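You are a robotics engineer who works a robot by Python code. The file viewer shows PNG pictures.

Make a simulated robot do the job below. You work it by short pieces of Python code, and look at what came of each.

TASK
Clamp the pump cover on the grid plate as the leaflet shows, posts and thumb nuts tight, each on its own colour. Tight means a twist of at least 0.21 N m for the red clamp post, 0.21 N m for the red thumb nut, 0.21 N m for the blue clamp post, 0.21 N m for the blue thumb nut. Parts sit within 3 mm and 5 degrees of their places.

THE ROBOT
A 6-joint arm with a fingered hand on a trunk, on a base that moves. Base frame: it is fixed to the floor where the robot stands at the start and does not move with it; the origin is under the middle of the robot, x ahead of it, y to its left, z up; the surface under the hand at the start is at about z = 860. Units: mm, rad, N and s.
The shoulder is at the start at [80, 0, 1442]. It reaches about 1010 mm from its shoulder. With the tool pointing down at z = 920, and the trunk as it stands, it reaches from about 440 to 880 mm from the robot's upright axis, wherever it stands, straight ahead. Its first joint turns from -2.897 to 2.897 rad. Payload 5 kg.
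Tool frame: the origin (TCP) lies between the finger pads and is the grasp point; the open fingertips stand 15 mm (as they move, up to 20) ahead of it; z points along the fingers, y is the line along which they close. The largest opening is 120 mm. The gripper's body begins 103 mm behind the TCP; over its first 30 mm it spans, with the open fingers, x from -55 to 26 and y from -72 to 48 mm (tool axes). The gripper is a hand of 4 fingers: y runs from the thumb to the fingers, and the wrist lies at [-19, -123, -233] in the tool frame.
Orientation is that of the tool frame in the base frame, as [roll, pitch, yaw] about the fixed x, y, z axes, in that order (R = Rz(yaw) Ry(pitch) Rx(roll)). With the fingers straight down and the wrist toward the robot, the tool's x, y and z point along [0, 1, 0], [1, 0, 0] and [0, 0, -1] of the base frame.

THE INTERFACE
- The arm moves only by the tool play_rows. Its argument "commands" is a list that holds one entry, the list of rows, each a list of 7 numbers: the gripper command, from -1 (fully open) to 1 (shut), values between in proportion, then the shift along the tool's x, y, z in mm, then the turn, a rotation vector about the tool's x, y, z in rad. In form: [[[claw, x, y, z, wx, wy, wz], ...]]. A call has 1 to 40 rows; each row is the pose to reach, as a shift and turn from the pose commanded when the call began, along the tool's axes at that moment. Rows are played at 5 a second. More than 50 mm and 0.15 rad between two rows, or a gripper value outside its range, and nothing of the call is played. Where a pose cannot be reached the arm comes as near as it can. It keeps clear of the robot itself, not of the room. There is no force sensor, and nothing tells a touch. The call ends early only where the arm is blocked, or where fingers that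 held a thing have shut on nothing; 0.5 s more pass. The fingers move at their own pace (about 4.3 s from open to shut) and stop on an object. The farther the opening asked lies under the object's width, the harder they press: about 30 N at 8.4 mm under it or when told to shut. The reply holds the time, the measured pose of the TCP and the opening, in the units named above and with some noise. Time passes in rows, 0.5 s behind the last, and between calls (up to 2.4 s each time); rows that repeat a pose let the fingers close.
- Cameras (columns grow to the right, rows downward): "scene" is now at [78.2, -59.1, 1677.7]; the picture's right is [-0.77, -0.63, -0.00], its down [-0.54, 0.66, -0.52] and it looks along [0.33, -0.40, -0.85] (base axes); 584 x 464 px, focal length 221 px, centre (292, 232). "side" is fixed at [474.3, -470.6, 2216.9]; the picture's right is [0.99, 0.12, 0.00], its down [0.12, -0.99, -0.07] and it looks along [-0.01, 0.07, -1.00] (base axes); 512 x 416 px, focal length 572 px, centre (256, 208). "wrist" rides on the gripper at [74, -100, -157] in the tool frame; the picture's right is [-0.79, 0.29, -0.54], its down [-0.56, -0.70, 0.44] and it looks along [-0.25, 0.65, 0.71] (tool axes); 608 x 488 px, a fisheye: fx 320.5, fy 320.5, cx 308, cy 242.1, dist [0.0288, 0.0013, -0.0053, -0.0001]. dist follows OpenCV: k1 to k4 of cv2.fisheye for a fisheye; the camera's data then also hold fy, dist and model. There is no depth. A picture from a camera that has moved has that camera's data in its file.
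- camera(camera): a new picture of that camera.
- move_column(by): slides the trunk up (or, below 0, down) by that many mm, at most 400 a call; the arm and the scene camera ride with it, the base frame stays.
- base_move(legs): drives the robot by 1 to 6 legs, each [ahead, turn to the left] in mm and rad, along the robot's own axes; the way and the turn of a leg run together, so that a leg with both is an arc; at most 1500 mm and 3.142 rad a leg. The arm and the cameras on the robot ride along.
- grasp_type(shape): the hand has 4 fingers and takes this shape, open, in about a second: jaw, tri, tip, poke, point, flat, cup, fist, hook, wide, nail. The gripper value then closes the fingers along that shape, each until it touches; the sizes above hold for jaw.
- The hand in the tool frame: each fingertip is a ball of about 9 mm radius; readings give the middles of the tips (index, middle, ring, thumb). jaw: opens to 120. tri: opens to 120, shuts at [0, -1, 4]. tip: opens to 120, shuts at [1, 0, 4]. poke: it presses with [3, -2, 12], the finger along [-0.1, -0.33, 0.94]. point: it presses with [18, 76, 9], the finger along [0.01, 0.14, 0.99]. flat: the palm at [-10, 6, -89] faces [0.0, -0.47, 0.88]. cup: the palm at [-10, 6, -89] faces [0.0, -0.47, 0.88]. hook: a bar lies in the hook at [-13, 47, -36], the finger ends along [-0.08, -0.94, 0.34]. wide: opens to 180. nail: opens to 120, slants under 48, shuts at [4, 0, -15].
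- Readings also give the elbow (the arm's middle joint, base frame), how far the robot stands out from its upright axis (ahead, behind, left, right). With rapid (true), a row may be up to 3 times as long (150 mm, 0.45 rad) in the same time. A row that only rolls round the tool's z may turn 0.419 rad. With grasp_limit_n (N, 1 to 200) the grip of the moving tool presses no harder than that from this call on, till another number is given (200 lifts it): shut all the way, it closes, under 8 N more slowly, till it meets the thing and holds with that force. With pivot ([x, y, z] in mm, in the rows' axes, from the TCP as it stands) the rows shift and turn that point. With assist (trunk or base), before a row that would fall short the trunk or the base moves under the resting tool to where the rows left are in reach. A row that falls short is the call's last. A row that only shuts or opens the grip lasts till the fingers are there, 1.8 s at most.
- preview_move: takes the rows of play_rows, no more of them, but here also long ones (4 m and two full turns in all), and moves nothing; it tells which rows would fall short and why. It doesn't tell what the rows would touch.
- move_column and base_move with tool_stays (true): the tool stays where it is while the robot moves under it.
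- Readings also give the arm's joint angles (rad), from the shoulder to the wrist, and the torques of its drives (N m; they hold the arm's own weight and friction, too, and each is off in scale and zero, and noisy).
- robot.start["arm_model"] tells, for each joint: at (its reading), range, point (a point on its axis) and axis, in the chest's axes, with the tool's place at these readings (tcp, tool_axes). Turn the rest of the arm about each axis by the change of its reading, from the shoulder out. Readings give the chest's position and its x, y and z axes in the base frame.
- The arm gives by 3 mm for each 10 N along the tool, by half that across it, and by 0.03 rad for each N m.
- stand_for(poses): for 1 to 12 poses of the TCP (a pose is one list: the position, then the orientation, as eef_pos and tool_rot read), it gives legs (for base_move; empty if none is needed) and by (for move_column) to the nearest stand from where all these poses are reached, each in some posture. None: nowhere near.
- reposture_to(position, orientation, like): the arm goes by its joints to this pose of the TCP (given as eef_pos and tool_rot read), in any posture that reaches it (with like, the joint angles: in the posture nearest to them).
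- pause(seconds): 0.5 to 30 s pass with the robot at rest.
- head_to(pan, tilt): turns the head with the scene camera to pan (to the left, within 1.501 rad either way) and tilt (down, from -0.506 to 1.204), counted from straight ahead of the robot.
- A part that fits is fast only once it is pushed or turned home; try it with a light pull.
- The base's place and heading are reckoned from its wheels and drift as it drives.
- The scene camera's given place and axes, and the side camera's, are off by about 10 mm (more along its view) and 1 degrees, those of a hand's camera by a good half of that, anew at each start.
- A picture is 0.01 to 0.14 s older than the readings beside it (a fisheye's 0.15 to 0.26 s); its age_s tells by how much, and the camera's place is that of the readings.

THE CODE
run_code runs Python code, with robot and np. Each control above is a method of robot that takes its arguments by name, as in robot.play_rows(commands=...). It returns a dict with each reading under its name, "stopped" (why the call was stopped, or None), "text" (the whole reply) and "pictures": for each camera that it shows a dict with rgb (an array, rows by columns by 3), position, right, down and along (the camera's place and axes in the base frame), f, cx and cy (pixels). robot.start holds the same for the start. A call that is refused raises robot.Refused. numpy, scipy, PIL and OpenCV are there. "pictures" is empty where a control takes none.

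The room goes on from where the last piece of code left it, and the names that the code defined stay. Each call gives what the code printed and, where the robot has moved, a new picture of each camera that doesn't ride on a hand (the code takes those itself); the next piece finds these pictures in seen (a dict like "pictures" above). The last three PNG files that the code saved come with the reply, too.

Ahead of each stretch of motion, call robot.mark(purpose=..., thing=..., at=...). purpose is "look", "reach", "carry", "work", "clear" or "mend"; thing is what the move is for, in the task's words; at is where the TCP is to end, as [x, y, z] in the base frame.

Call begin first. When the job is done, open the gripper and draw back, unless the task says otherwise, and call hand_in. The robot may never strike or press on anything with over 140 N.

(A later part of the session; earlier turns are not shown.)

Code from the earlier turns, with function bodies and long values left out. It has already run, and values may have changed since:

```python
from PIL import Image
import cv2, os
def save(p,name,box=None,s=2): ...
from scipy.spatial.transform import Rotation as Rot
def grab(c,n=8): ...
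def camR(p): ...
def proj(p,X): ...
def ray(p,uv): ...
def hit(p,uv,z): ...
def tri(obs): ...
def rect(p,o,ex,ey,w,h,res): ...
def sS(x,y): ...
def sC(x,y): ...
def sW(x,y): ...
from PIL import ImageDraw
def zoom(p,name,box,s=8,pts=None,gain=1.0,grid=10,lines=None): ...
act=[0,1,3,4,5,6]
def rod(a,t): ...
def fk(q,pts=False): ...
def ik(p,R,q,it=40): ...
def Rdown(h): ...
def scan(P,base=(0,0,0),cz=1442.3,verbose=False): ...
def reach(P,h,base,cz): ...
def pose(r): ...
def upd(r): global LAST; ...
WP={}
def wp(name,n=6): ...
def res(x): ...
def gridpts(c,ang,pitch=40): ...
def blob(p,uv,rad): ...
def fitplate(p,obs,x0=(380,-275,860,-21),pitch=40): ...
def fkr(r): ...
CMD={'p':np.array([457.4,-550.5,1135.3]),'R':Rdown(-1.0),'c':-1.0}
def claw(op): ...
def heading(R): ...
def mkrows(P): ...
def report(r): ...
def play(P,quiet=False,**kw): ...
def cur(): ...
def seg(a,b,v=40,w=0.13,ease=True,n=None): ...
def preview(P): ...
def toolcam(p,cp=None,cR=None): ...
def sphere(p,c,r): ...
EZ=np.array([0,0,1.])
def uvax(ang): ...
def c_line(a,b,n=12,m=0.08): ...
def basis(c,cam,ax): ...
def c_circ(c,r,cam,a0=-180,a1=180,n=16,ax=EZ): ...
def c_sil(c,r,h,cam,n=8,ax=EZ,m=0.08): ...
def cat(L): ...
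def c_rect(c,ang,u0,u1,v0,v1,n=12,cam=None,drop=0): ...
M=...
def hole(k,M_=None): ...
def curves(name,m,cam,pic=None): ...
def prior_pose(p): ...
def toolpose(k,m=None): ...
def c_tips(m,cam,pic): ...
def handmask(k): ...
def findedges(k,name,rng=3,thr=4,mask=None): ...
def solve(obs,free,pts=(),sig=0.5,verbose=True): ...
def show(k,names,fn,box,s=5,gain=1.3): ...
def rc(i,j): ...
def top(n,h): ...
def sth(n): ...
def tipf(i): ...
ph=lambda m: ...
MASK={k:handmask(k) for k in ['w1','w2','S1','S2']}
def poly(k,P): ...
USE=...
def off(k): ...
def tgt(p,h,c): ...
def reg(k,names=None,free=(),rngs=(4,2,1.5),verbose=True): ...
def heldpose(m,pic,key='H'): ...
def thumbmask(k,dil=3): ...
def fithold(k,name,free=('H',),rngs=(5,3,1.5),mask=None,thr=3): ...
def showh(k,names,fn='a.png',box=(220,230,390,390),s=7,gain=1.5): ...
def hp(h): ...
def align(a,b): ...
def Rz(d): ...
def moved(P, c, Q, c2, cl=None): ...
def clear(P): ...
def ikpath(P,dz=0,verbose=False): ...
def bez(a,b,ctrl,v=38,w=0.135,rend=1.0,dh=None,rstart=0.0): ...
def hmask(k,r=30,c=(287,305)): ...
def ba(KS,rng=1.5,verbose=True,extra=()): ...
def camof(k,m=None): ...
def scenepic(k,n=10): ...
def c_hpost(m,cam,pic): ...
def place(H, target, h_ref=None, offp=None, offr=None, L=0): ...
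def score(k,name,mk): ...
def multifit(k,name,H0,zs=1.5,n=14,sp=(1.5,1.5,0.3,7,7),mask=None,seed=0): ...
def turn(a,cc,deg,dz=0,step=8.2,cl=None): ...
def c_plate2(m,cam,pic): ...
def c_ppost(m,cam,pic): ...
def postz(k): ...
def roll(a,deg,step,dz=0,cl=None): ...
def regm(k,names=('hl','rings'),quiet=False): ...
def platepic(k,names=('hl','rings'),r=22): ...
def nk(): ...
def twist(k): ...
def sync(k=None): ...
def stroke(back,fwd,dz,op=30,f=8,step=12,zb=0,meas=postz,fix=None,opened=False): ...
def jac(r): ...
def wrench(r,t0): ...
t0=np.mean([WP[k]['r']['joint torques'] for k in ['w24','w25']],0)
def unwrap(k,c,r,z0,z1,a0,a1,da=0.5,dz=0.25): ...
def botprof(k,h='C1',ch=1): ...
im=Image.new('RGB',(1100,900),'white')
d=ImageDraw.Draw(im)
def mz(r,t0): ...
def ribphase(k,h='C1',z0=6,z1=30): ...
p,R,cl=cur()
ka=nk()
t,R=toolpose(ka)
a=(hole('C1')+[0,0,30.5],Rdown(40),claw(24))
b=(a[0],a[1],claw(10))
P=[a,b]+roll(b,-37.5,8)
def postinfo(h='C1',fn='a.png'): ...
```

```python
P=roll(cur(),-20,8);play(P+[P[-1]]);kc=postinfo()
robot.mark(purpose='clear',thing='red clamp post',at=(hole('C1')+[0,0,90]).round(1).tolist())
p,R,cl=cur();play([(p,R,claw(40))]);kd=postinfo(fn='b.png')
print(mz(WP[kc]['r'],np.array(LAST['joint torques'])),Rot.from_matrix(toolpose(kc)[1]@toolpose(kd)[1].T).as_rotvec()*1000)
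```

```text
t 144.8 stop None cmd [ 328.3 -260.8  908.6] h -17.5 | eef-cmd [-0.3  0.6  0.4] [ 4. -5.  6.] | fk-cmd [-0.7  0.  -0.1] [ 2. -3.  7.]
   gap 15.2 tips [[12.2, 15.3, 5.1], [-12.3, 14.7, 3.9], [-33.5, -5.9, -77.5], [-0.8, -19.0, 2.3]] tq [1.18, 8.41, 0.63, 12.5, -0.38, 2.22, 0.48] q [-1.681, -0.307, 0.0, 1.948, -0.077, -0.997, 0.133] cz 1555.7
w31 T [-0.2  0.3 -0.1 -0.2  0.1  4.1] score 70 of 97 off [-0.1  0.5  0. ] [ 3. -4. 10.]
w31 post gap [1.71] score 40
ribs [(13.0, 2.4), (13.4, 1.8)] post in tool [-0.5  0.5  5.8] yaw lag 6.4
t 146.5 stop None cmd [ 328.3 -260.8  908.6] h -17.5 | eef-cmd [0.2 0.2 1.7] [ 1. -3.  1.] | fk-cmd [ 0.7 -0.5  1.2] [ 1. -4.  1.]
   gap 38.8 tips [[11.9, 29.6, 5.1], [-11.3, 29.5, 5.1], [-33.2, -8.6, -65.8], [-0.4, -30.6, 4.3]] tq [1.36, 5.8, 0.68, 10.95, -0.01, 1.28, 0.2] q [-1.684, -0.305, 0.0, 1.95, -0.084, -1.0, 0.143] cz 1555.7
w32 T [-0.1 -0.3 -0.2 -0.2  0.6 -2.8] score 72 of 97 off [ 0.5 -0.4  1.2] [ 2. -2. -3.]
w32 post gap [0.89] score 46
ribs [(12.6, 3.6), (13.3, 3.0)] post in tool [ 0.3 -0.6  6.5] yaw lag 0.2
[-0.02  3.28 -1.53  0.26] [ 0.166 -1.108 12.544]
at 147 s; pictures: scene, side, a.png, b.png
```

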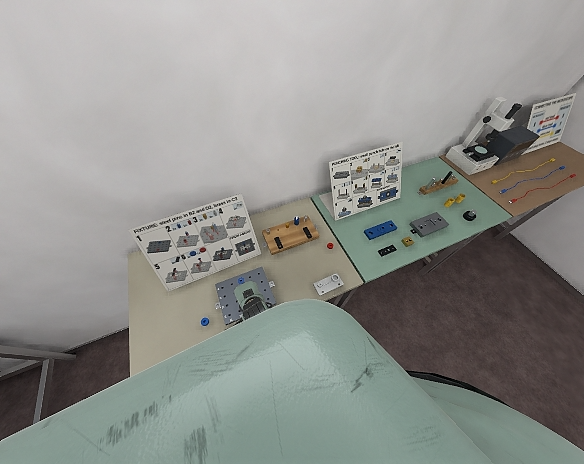

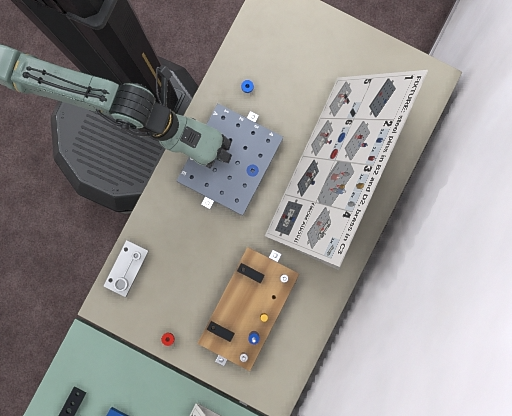

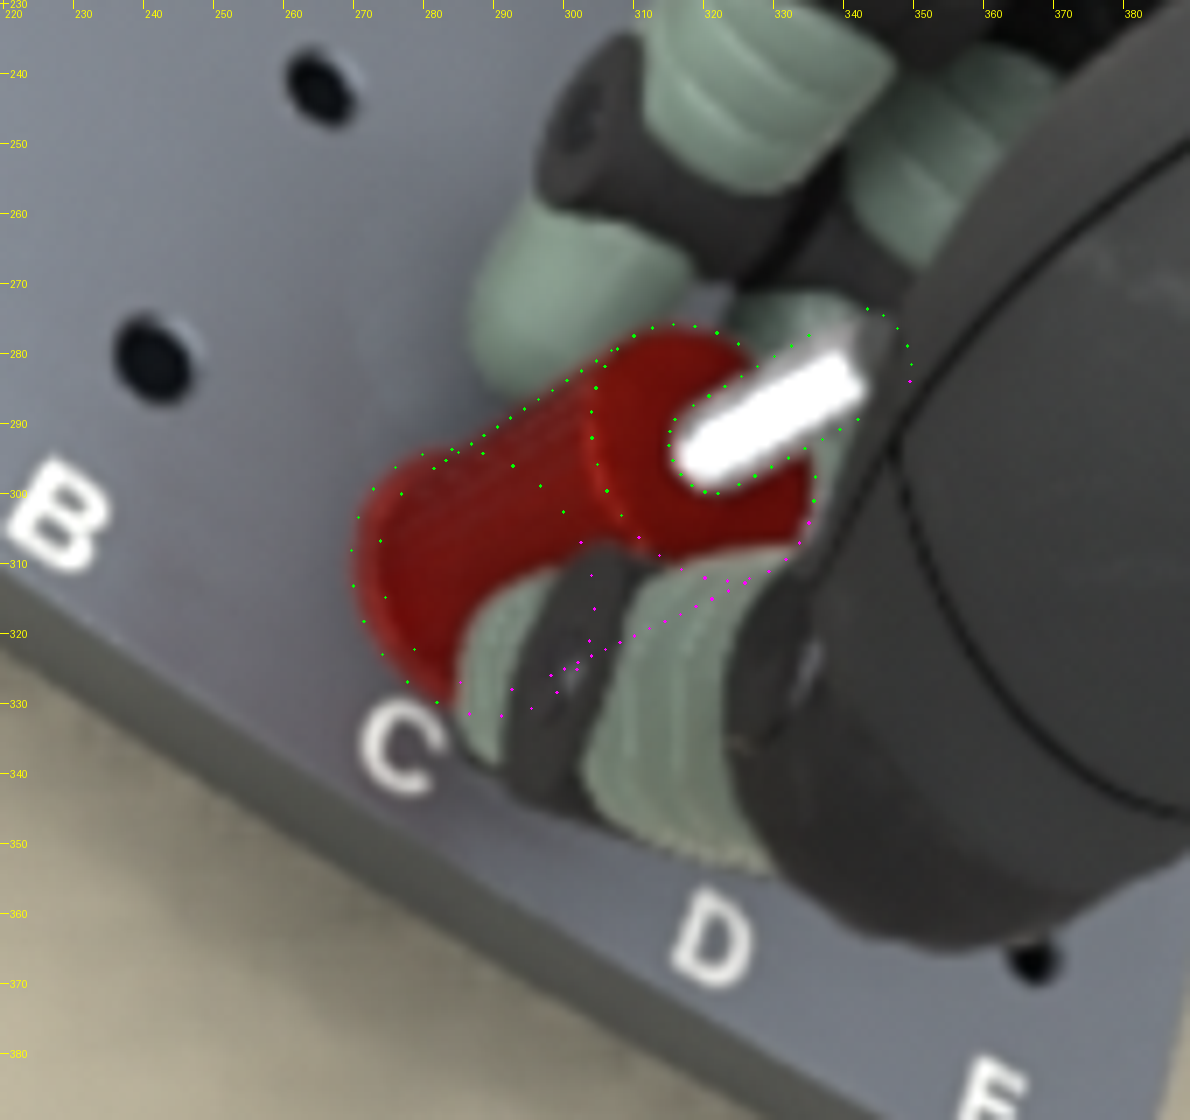

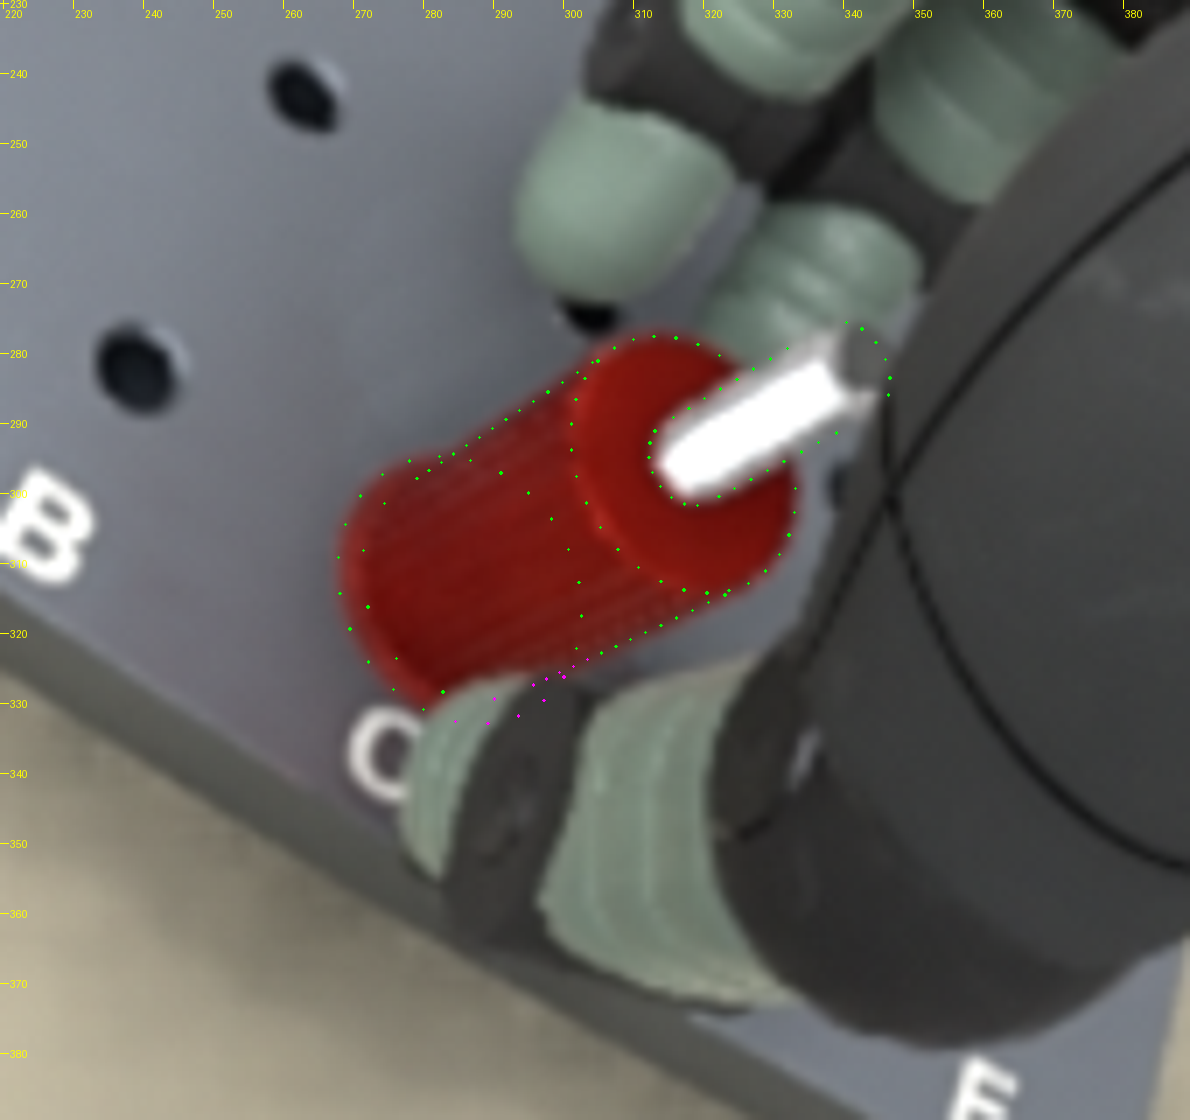

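```python
robot.mark(purpose='work',thing='red clamp post',at=(hole('C1')+[0,0,30]).round(1).tolist())
tq0=np.array(LAST['joint torques'])
p,R,cl=cur();b=(p-[0,0,0.0],R,1.0);P=[b]+roll(b,-10,7);play(P+[P[-1]]);postinfo()
for i in range(3):
    P=roll(cur(),-8,8);play(P+[P[-1]]);kc=postinfo()
```

```text
t 148.9 stop None cmd [ 328.3 -260.8  908.6] h -27.5 | eef-cmd [0.7 0.9 0.5] [-0. -1.  2.] | fk-cmd [0.2 0.1 0.4] [-1. -3.  3.]
   gap 12.7 tips [[11.9, 13.0, 4.0], [-10.6, 15.2, 4.5], [-32.7, -6.3, -76.4], [-3.2, -18.7, 2.6]] tq [1.69, 7.02, 0.53, 11.61, -0.54, 1.49, 0.35] q [-1.77, -0.3, 0.0, 1.944, -0.26, -1.045, 0.44] cz 1555.7
w33 T [0.2 0.1 0.  1.4 0.1 0.4] score 85 of 115 off [0.4 0.5 0.5] [ 1. -1.  3.]
w33 post gap [2.07] score 39
ribs [(12.7, 2.4), (12.9, 1.3)] post in tool [-0.5  0.1  6.3] yaw lag 2.5
t 150.0 stop None cmd [ 328.3 -260.8  908.6] h -35.5 | eef-cmd [-2.  -1.2  0.5] [-2.  1.  3.] | fk-cmd [-2.  -1.2  1. ] [-3.  1.  3.]
   gap 11.3 tips [[13.8, 14.3, 3.1], [-12.8, 14.4, 5.2], [-34.1, -4.5, -78.1], [-2.5, -17.9, 3.4]] tq [0.64, 9.43, 0.66, 11.89, -0.56, 2.36, 0.66] q [-1.834, -0.286, 0.0, 1.934, -0.38, -1.117, 0.656] cz 1556.3
w34 T [ 1.2  2.1 -0.6  2.6  0.2  0.5] score 112 of 145 off [-0.1  0.9  0.1] [0. 1. 3.]
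w34 post gap [2.16] score 37
ribs [(13.3, 2.7), (13.8, 2.2)] post in tool [-0.5  0.9  5.8] yaw lag 2.8
t 150.9 stop None cmd [ 328.3 -260.8  908.6] h -43.5 | eef-cmd [-0.9 -2.2  1.6] [-9.  1.  2.] | fk-cmd [-2.2 -2.2  0.4] [-8.  3.  3.]
   gap 11.0 tips [[11.8, 15.1, 5.2], [-8.6, 14.7, 4.7], [-34.1, -4.5, -78.1], [-2.5, -17.9, 2.5]] tq [-0.1, 8.02, 1.14, 11.41, -0.01, 1.32, 0.57] q [-1.89, -0.267, 0.0, 1.916, -0.478, -1.199, 0.848] cz 1556.6
w35 T [ 0.1  0.5 -0.9  1.5 -0.4 -1.2] score 122 of 157 off [-1.1 -1.7  0.3] [-6.  1.  2.]
w35 post gap [2.08] score 40
ribs [(13.0, 3.9), (13.8, 2.8)] post in tool [ 2.2 -0.2  6. ] yaw lag 2.9
t 151.8 stop None cmd [ 328.3 -260.8  908.6] h -51.5 | eef-cmd [-0.4 -0.3 -0.1] [-1. -9. 10.] | fk-cmd [-1.1 -0.3 -0.1] [-2. -9. 10.]
   gap 11.6 tips [[12.1, 14.7, 3.7], [-12.7, 13.0, 3.5], [-34.1, -4.5, -78.1], [-5.2, -17.8, 2.8]] tq [1.62, 10.38, 0.66, 11.28, -0.92, 1.8, 0.69] q [-1.934, -0.243, 0.0, 1.895, -0.541, -1.278, 1.016] cz 1555.8
w36 T [-0.2 -0.4 -0.3  0.7  0.5  1. ] score 132 of 171 off [-0.8 -1.2 -0.1] [-0. -9. 11.]
w36 post gap [1.98] score 45
ribs [(13.6, 2.2), (0.7, 0.7)] post in tool [ 1.4 -0.3  5.6] yaw lag 9.7
at 152 s; pictures: scene, side, a.png
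```

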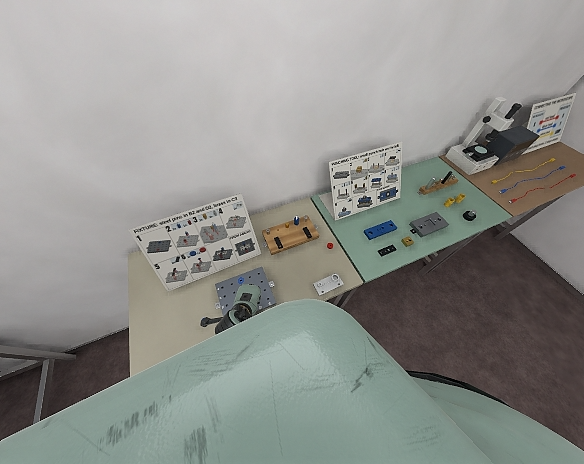

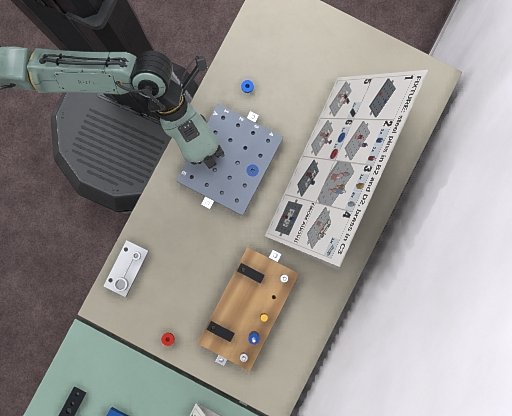

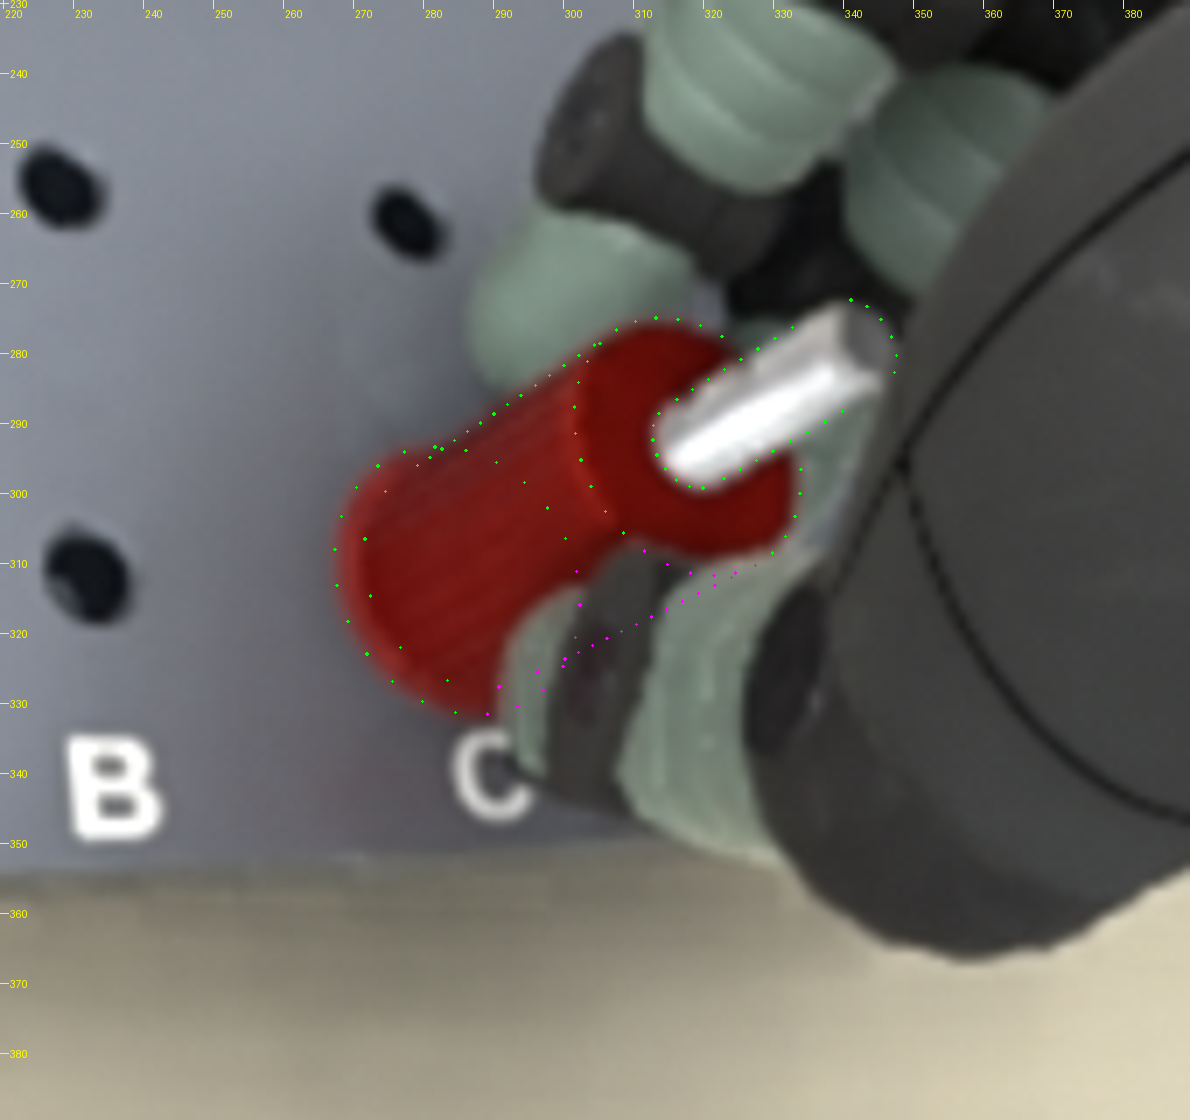

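```python
robot.mark(purpose='clear',thing='red clamp post',at=(hole('C1')+[0,0,95]).round(1).tolist())
p,R,cl=cur();play([(p,R,claw(42))]);print(mz(WP[kc]['r'],np.array(LAST['joint torques'])))
def settle(P):
    a,b=(P[-2] if len(P)>1 else cur()),P[-1];d=np.linalg.norm(b[0]-a[0]);rv=Rot.from_matrix(a[1]@b[1].T).as_rotvec();s=min(0.3,0.5/max(d,1e-6),0.004/max(np.linalg.norm(rv),1e-9))
    return P[:-1]+[(b[0]+(a[0]-b[0])*s,Rot.from_rotvec(rv*s).as_matrix()@b[1],b[2]),b]
g=np.r_[M['bp'],M['rack'][2]+29];hd=-40
a=cur();a1=(a[0]+[0,0,48],a[1],a[2]);b=tgt(g-1.0*Rdown(hd)[:,1],hd,claw(42));b1=(b[0]+[0,0,48],b[1],b[2])
def arc(a,b,up,down,top=30,side=(0,0,0),v=45,w=0.14,dh=None,rend=0.85,rstart=0.1):
    # straight up, over, straight down as one eased path
    A=a[0]+[0,0,up];B=b[0]+[0,0,down];zt=max(A[2],B[2])+top;C=[A,np.r_[A[:2],zt],(np.r_[A[:2],zt]+np.r_[B[:2],zt])/2+side,np.r_[B[:2],zt],B];C=np.array(C)
    def Bz(t):
        Q=C
        while len(Q)>1: Q=Q[:-1]*(1-t)+Q[1:]*t
        return Q[0]
    X=np.vstack([np.linspace(a[0],A,20)[:-1],[Bz(t) for t in np.linspace(0,1,200)],np.linspace(B,b[0],20)[1:]])
    ds=np.linalg.norm(np.diff(X,axis=0)*[1,1,1.7],axis=1);L=np.r_[0,np.cumsum(ds)]
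    if dh is None: dh=(heading(b[1])-heading(a[1])+180)%360-180
    rv=Rot.from_matrix(Rz(-dh)@b[1]@a[1].T).as_rotvec()
    for n in range(3,200):
        out=[];wv=np.minimum(1,np.minimum((np.arange(n)+.6)/3,(n-np.arange(n)-.5)/3.5));E=np.cumsum(wv)/wv.sum()
        for i in range(1,n+1):
            s=i/n;e=E[i-1];sr=np.clip((s-rstart)/(rend-rstart),0,1);er=0.75*sr+0.25*(3*sr*sr-2*sr**3)
            out.append((np.array([np.interp(e*L[-1],L,X[:,j]) for j in range(3)]),Rz(dh*er)@Rot.from_rotvec(rv*er).as_matrix()@a[1],b[2]))
        Z=[a]+out
        if max(np.linalg.norm(x[0]-y[0]) for x,y in zip(Z,Z[1:]))<=v and max(np.linalg.norm(Rot.from_matrix(x[1]@y[1].T).as_rotvec()) for x,y in zip(Z,Z[1:]))<=w: return settle(out)
def chk(P): print(len(P),'rows; leaflet',clear(P),'ik',min(ikpath(P)));print(np.array([np.r_[x[0],heading(x[1])] for x in P]).round().astype(int).tolist())
P=arc(a,b,48,48);chk(P);preview(P);
```

```text
t 153.4 stop None cmd [ 328.3 -260.8  908.6] h -51.5 | eef-cmd [ 2.2 -0.7  0.7] [-2. -7. -4.] | fk-cmd [ 2.7 -0.9  0.4] [-2. -7. -2.]
   gap 40.3 tips [[11.3, 30.3, 5.2], [-12.3, 29.8, 4.9], [-33.5, -8.5, -66.2], [0.0, -32.2, 3.5]] tq [1.01, 6.89, 0.77, 10.68, -1.02, 0.71, 0.18] q [-1.936, -0.237, 0.0, 1.892, -0.545, -1.288, 1.026] cz 1556.0
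[4.35 4.52 2.39 0.35]
19 rows; leaflet 96.5 ik 0.5
[[328, -261, 914, -52], [328, -261, 927, -51], [328, -261, 949, -51], [335, -278, 970, -50], [350, -316, 978, -49], [365, -356, 983, -48], [381, -396, 985, -47], [397, -437, 986, -46], [412, -477, 987, -45], [428, -518, 986, -44], [444, -558, 985, -43], [459, -598, 983, -43], [475, -638, 979, -42], [489, -676, 969, -41], [492, -683, 946, -40], [492, -683, 927, -40], [492, -683, 916, -40], [492, -683, 913, -40], [492, -683, 913, -40]]
every row is in reach
fingertips at the last pose, as now bent (base frame): [[521.0, -695.0, 908.0], [507.0, -713.0, 908.0], [464.0, -704.0, 979.0], [467.0, -663.0, 909.0]]
at 153 s; pictures: scene, side
```

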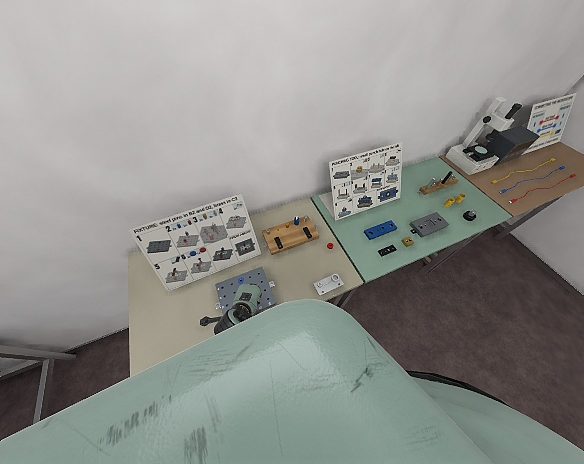

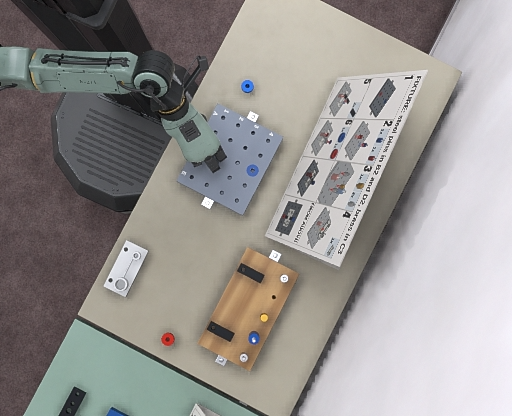

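```python
sync();robot.mark(purpose='reach',thing='blue clamp post',at=b[0].round(1).tolist())
P=arc(cur(),b,52,54);play(P)
def rackpic(k,names):
    wp(k);hmask(k,24);regm(k,names)
k=nk();rackpic(k,['rack','br','s1','st1','st2'])
t,R=toolpose(k);M['H']=np.r_[R.T@(np.r_[M['bp'],M['rack'][2]]-t),(R.T@EZ)[:2]*100];print(M['H'])
multifit(k,'hpost',M['H'].copy(),zs=0.1,n=3)
showh(k,['hpost'],'a.png');show(k,USE[k],'b.png',(0,0,608,488),2)
```

```text
t 157.5 stop None cmd [ 492.4 -683.5  912.8] h -40.0 | eef-cmd [-2.   0.6 -4.9] [ 4.  5. -2.] | fk-cmd [-0.8  0.9 -4.5] [ 5.  6. -1.]
   gap 41.4 tips [[11.3, 30.3, 5.2], [-12.3, 29.8, 4.9], [-33.3, -8.1, -65.1], [-0.1, -31.1, 4.3]] tq [1.16, 27.35, 0.89, 10.85, 0.13, 1.27, 0.26] q [-1.093, 0.675, 0.0, 0.651, 0.072, -0.691, -0.117] cz 1556.0
w37 T [-0.2 -0.4  1.   2.8 -0.8 -0. ] score 140 of 175 off [-1.4 -0.2 -2.9] [ 8.  5. -1.]
[ 0.965  2.216 26.056  0.274 -0.861]
70.1 [ 1.3  1.9 26.1 -1.4  1.9]
69.1 [ 1.1  2.2 26.   0.9 -1.7]
39.6 [ 0.8  1.8 26.1 18.9 12.3]
H [ 1.2  2.1 26.  -0.3  0.1] world [ 493.2 -683.9  883.8] tilt deg [ 0.2 -0.6]
at 158 s; pictures: scene, side, a.png, b.png
```

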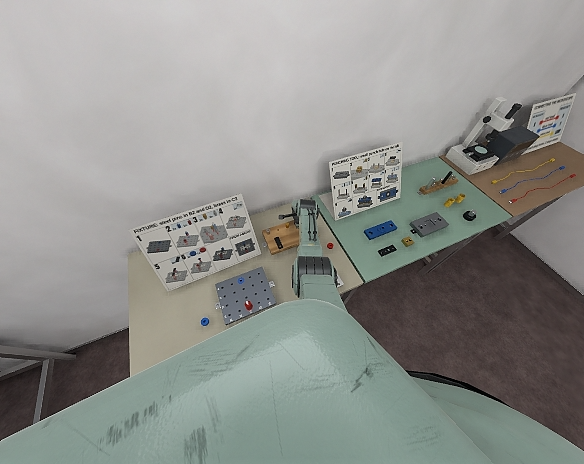

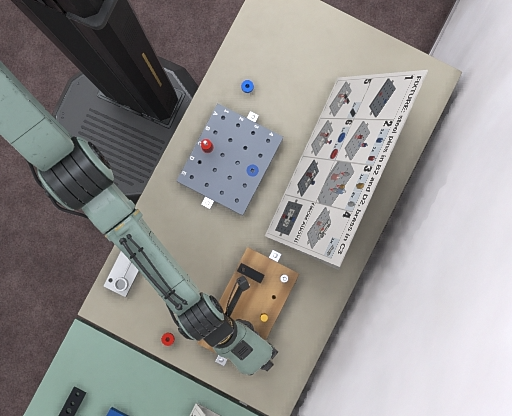

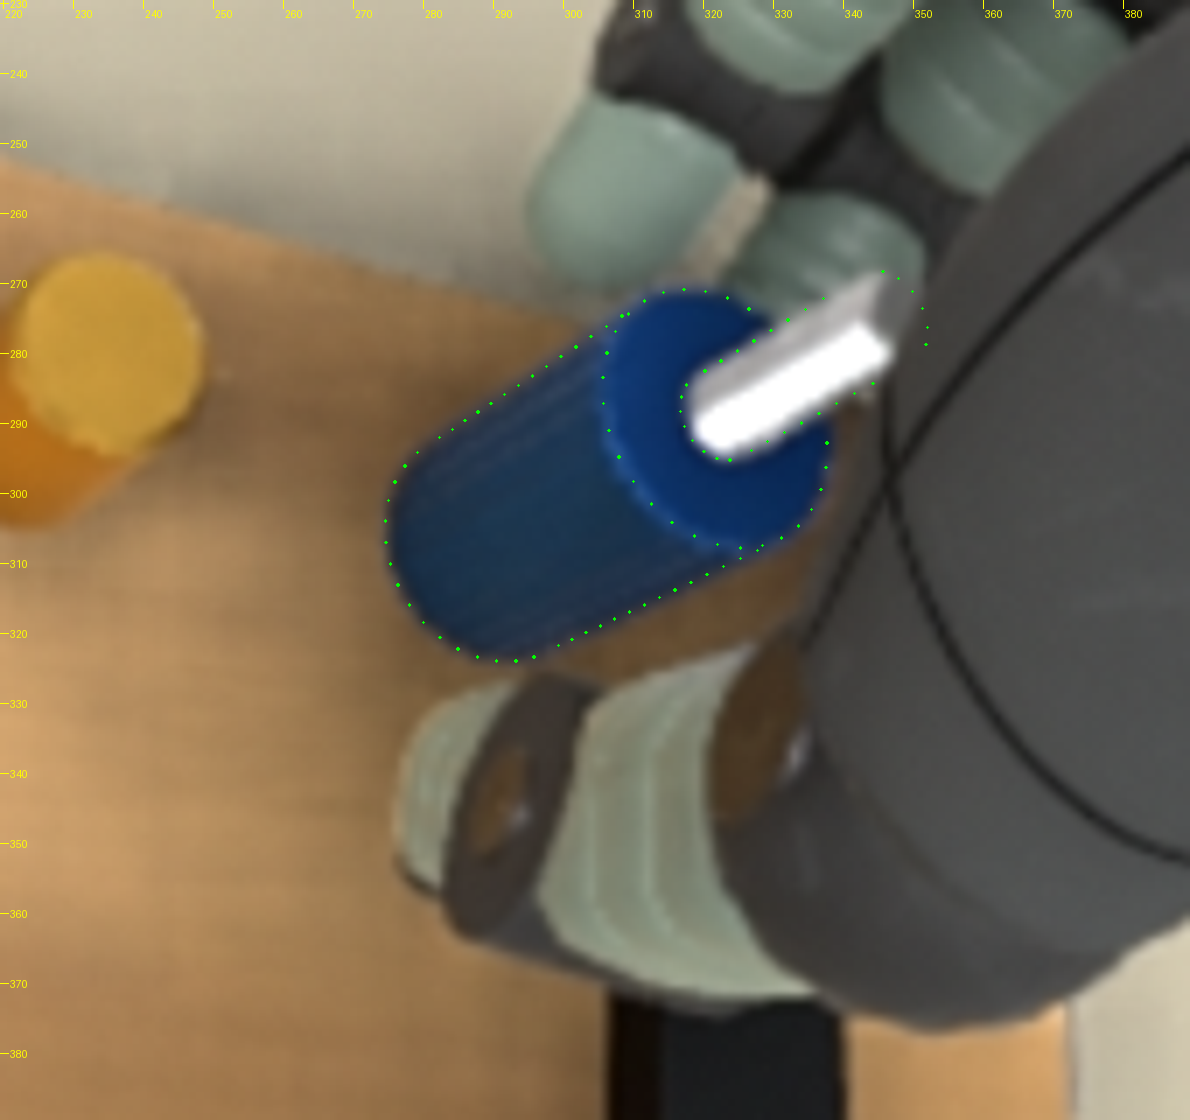

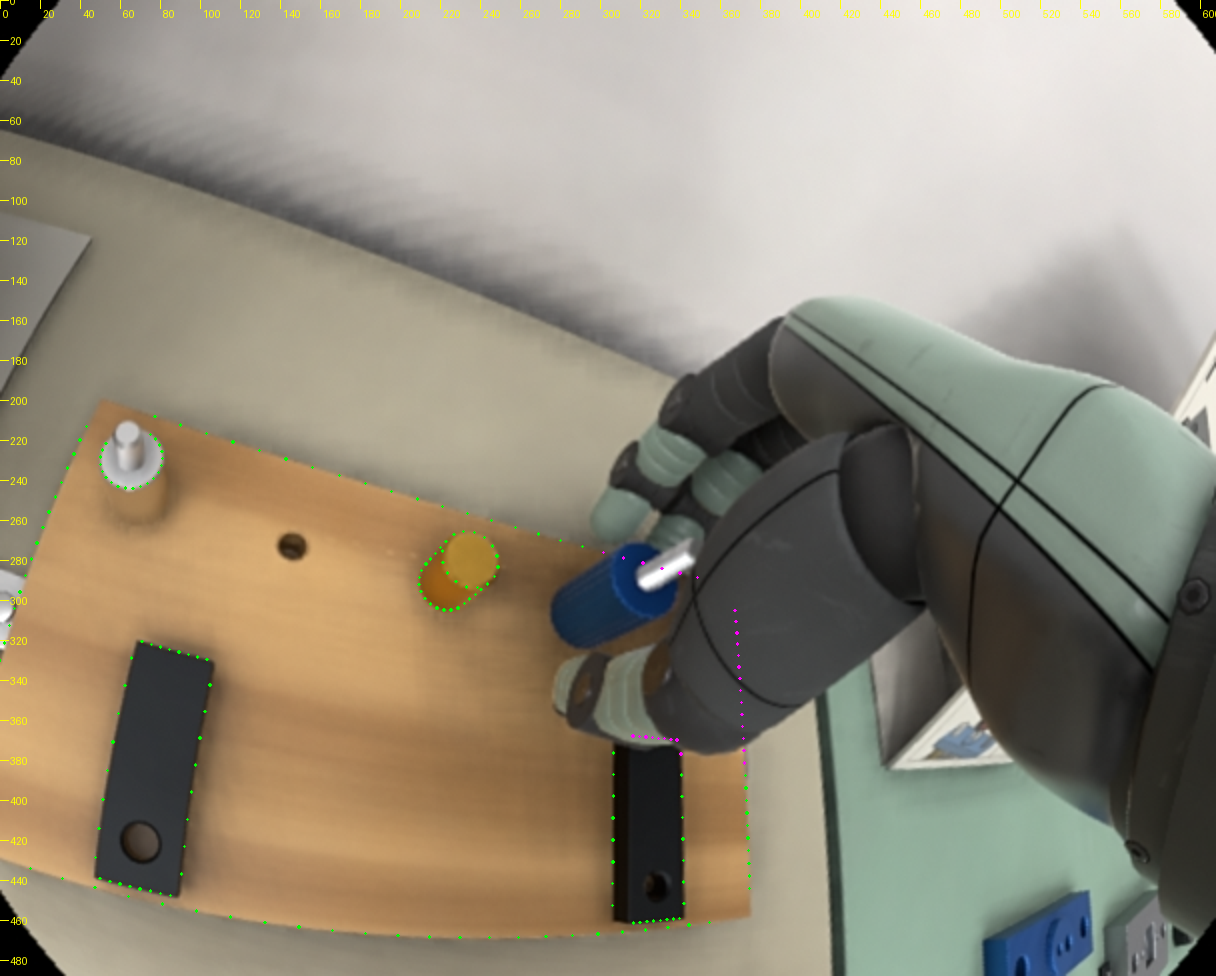

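```python
def sync(k=None,g=0.4):
    if k is None:
        p1,R1=pose(LAST);p2,R2=fkr(LAST);p=(p1+p2)/2;R=Rot.from_matrix([R1,R2]).mean().as_matrix()
    else:
        p,R=toolpose(k)
        if abs(M['T'+k][5])>5: R=WP[k]['pp'][1]
    CMD['p']=p.copy();CMD['R']=Rot.from_rotvec(g*Rot.from_matrix(R@CMD['R'].T).as_rotvec()).as_matrix()@CMD['R']
sync(k,0.85)
g=np.r_[M['bp'],M['rack'][2]+28]-0.6*Rdown(hd)[:,1]
play([(g,Rdown(hd),claw(26)),(g,Rdown(hd),claw(25)),(g,Rdown(hd),1.0)],grasp_limit_n=5)
k=nk();rackpic(k,['rack','br','s1','st1','st2'])
t,R=toolpose(k);H0=np.r_[R.T@(np.r_[M['bp'],M['rack'][2]]-t),(R.T@EZ)[:2]*100];print(H0)
multifit(k,'hpost',H0,zs=0.2,n=4)
showh(k,['hpost'],'a.png')
```

```text
t 159.6 stop None cmd [ 492.7 -683.7  911.8] h -40.0 | eef-cmd [-0.5  0.9  0.5] [-1.  0. -1.] | fk-cmd [ 0.5 -0.1  0.1] [-3. -0. -1.]
   gap 19.2 tips [[11.6, 16.1, 5.7], [-11.4, 16.2, 4.7], [-33.1, -8.5, -69.7], [0.2, -20.9, 2.9]] tq [1.33, 26.72, 0.86, 10.74, 0.12, 1.12, 0.22] q [-1.094, 0.667, 0.0, 0.674, 0.068, -0.695, -0.113] cz 1556.0
w38 T [ 0.1 -0.1 -0.4  2.  -0.7  0.4] score 149 of 183 off [0.1 0.2 0. ] [ 1. -1. -1.]
[-0.301  0.652 28.046  0.105  0.004]
52.9 [ 0.5 -0.1 28.1 -2.1  2.2]
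52.1 [ 0.5 -0.1 28.1 -2.1  2.1]
51.7 [ 0.5 -0.1 28.1 -2.1  2.2]
H [ 0.5 -0.1 28.1 -2.1  2.2] world [ 493.2 -683.   883.8] tilt deg [ 0.2 -1.8]
at 160 s; pictures: scene, side, a.png
```

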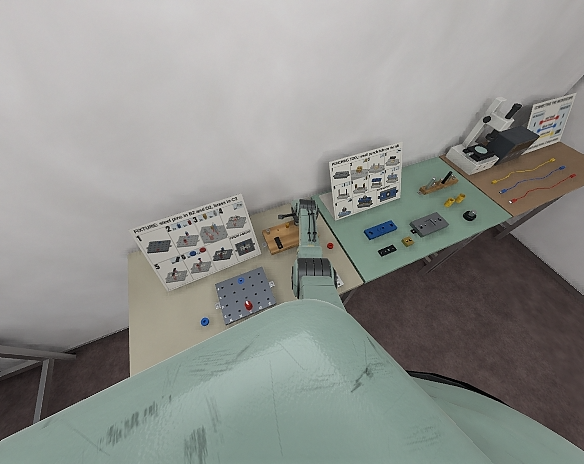

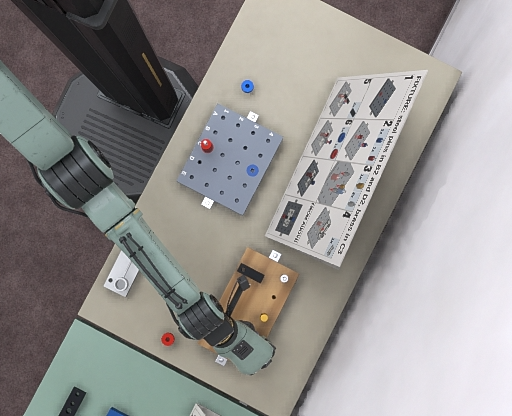

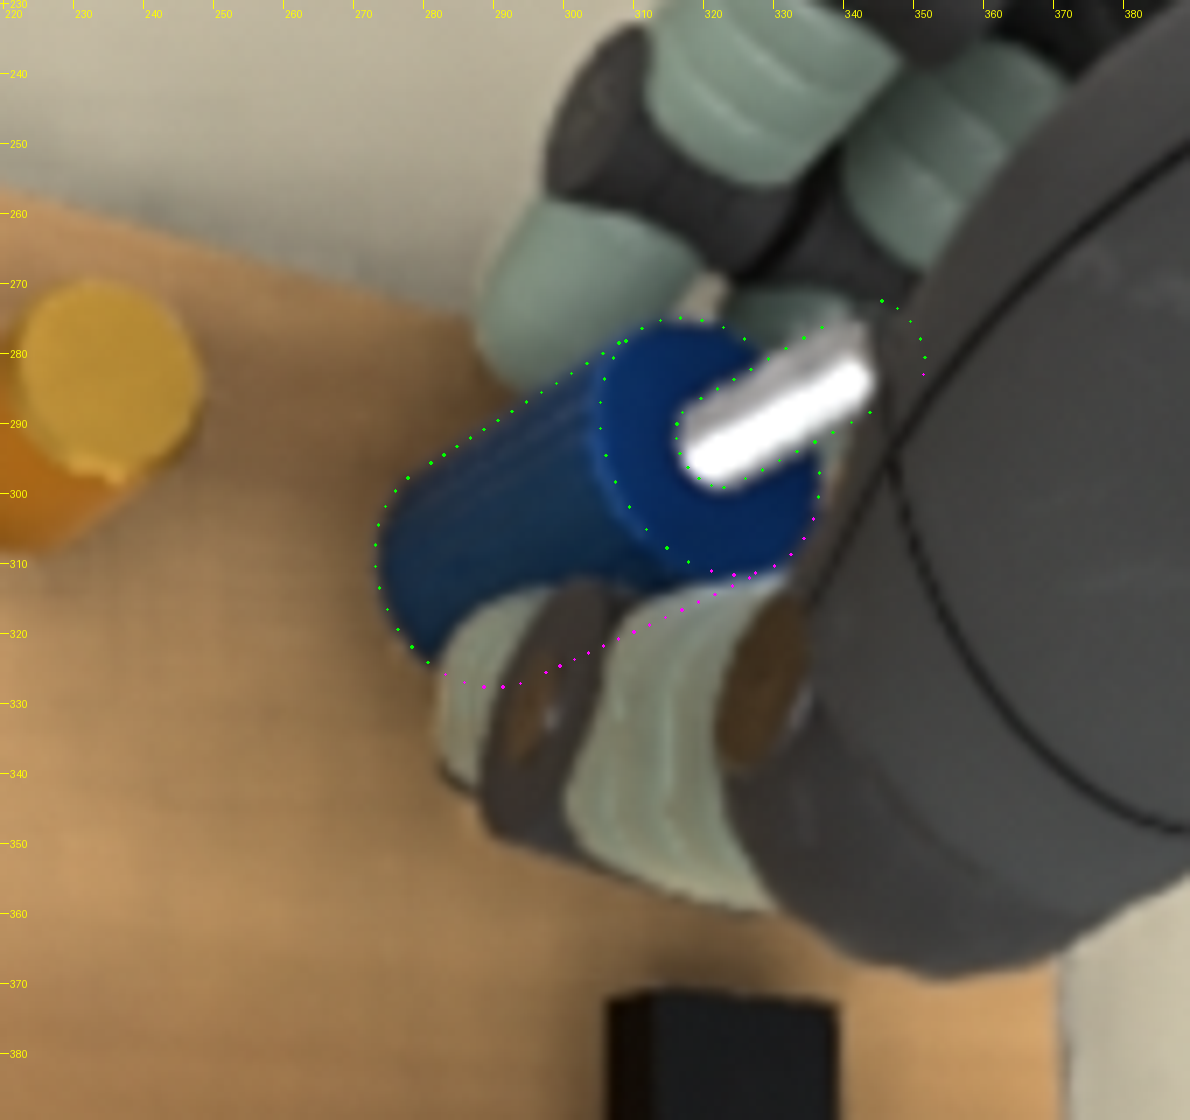

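```python
Hg=np.array([0,0.4,28,0,0.])
b=place(Hg,hole('C4')+[0,0,16],h_ref=115)
P=arc(cur(),b,36,12,top=15,side=(-90,0,0),v=42,w=0.145,dh=155,rend=0.92,rstart=0.08);chk(P)
T2=[(b[0],Rdown(h),1.0) for h in list(range(135,-150,-20))];print(clear(T2),ikpath(P+T2)[len(P):]);preview(P[::2]+T2);
```

```text
26 rows; leaflet 54.7 ik 0.08
[[493, -684, 914, -40], [493, -684, 922, -40], [493, -684, 933, -34], [493, -684, 946, -28], [485, -670, 954, -21], [476, -650, 956, -14], [467, -629, 958, -7], [460, -608, 959, 1], [453, -586, 959, 9], [447, -565, 960, 17], [442, -543, 960, 25], [438, -521, 960, 33], [434, -499, 960, 42], [431, -476, 960, 50], [429, -454, 959, 58], [428, -431, 959, 66], [428, -409, 957, 74], [428, -387, 956, 82], [430, -364, 954, 89], [433, -343, 951, 96], [436, -322, 947, 103], [441, -305, 939, 109], [441, -302, 930, 115], [441, -302, 924, 115], [441, -302, 923, 115], [441, -302, 922, 115]]
63.1 [0.09, 0.12, 0.2, 0.32, 0.47, 0.65, 0.82, 0.86, 0.84, 0.8, 0.6, 0.4, 0.22, 0.09, 0.02]
every row is in reach
fingertips at the last pose, as now bent (base frame): [[434.0, -320.0, 916.0], [421.0, -302.0, 916.0], [428.0, -270.0, 991.0], [458.0, -289.0, 918.0]]
at 160 s; pictures: scene, side
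```

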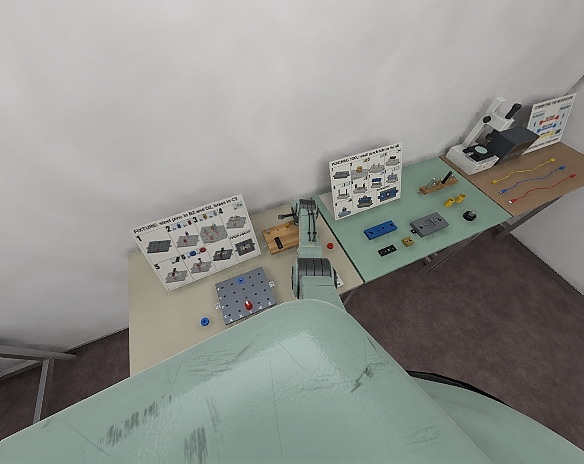

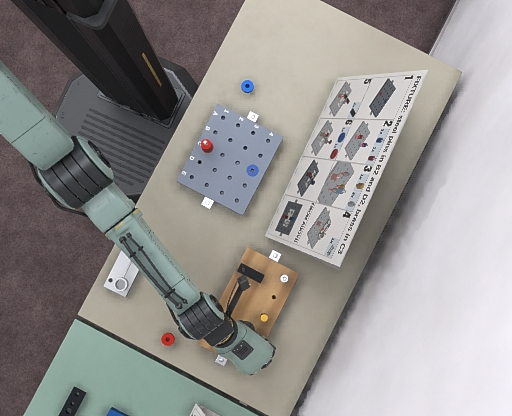

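```python
robot.mark(purpose='carry',thing='blue clamp post',at=(hole('C4')+[0,0,34]).round(1).tolist())
play(P)
ON={'C1':(13,66)}
def maskparts(k):
    q=camof(k)
    for h,(r,hh) in ON.items():
        X=np.vstack([c_circ(hole(h)+[0,0,z],r+1,q['position'])[0] for z in (0,hh)]);cv2.fillConvexPoly(MASK[k],cv2.convexHull(proj(q,X).round().astype(np.int32)),255)
def platepic(k,names=('hl','rings'),r=22):
    wp(k);hmask(k,r);maskparts(k);regm(k,names)
k=nk();platepic(k);c,ax=multifit(k,'hpost',Hg,zs=0.5,n=6);print(c-hole('C4'),c-10*ax-hole('C4'))
showh(k,['hpost','rings']);show(k,USE[k],'b.png',(0,0,608,488),2)
```

```text
t 165.1 stop None cmd [ 441.3 -302.5  922.1] h 115.0 | eef-cmd [ 0.5  3.3 -1.6] [-2. -2. -3.] | fk-cmd [ 2.7  1.7 -0.8] [-3. -4. -2.]
   gap 18.7 tips [[12.9, 16.2, 5.2], [-11.4, 14.6, 4.4], [-33.5, -6.2, -76.1], [0.2, -20.9, 2.9]] tq [1.0, 25.2, 0.63, 8.81, 0.91, -1.37, 0.34] q [-1.513, 0.609, 0.0, 0.812, 0.459, -1.874, -2.325] cz 1556.0
w39 T [-1.5 -1.1 -0.  -1.4  1.   3.7] score 118 of 168 off [-0.3  1.7 -0.9] [-4. -1.  1.]
55.4 [ 0.6 -0.5 28.1 -0.8  4.1]
55.2 [ 0.6 -0.5 28.1 -0.8  4.1]
55.1 [ 0.6 -0.6 28.1 -0.8  4.1]
H [ 0.6 -0.5 28.1 -0.8  4.1] world [ 440.6 -301.6  893.1] tilt deg [-0.6  2.6]
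[-0.44   0.508 15.006] [-0.329  0.06   5.017]
at 165 s; pictures: scene, side, a.png, b.png
```

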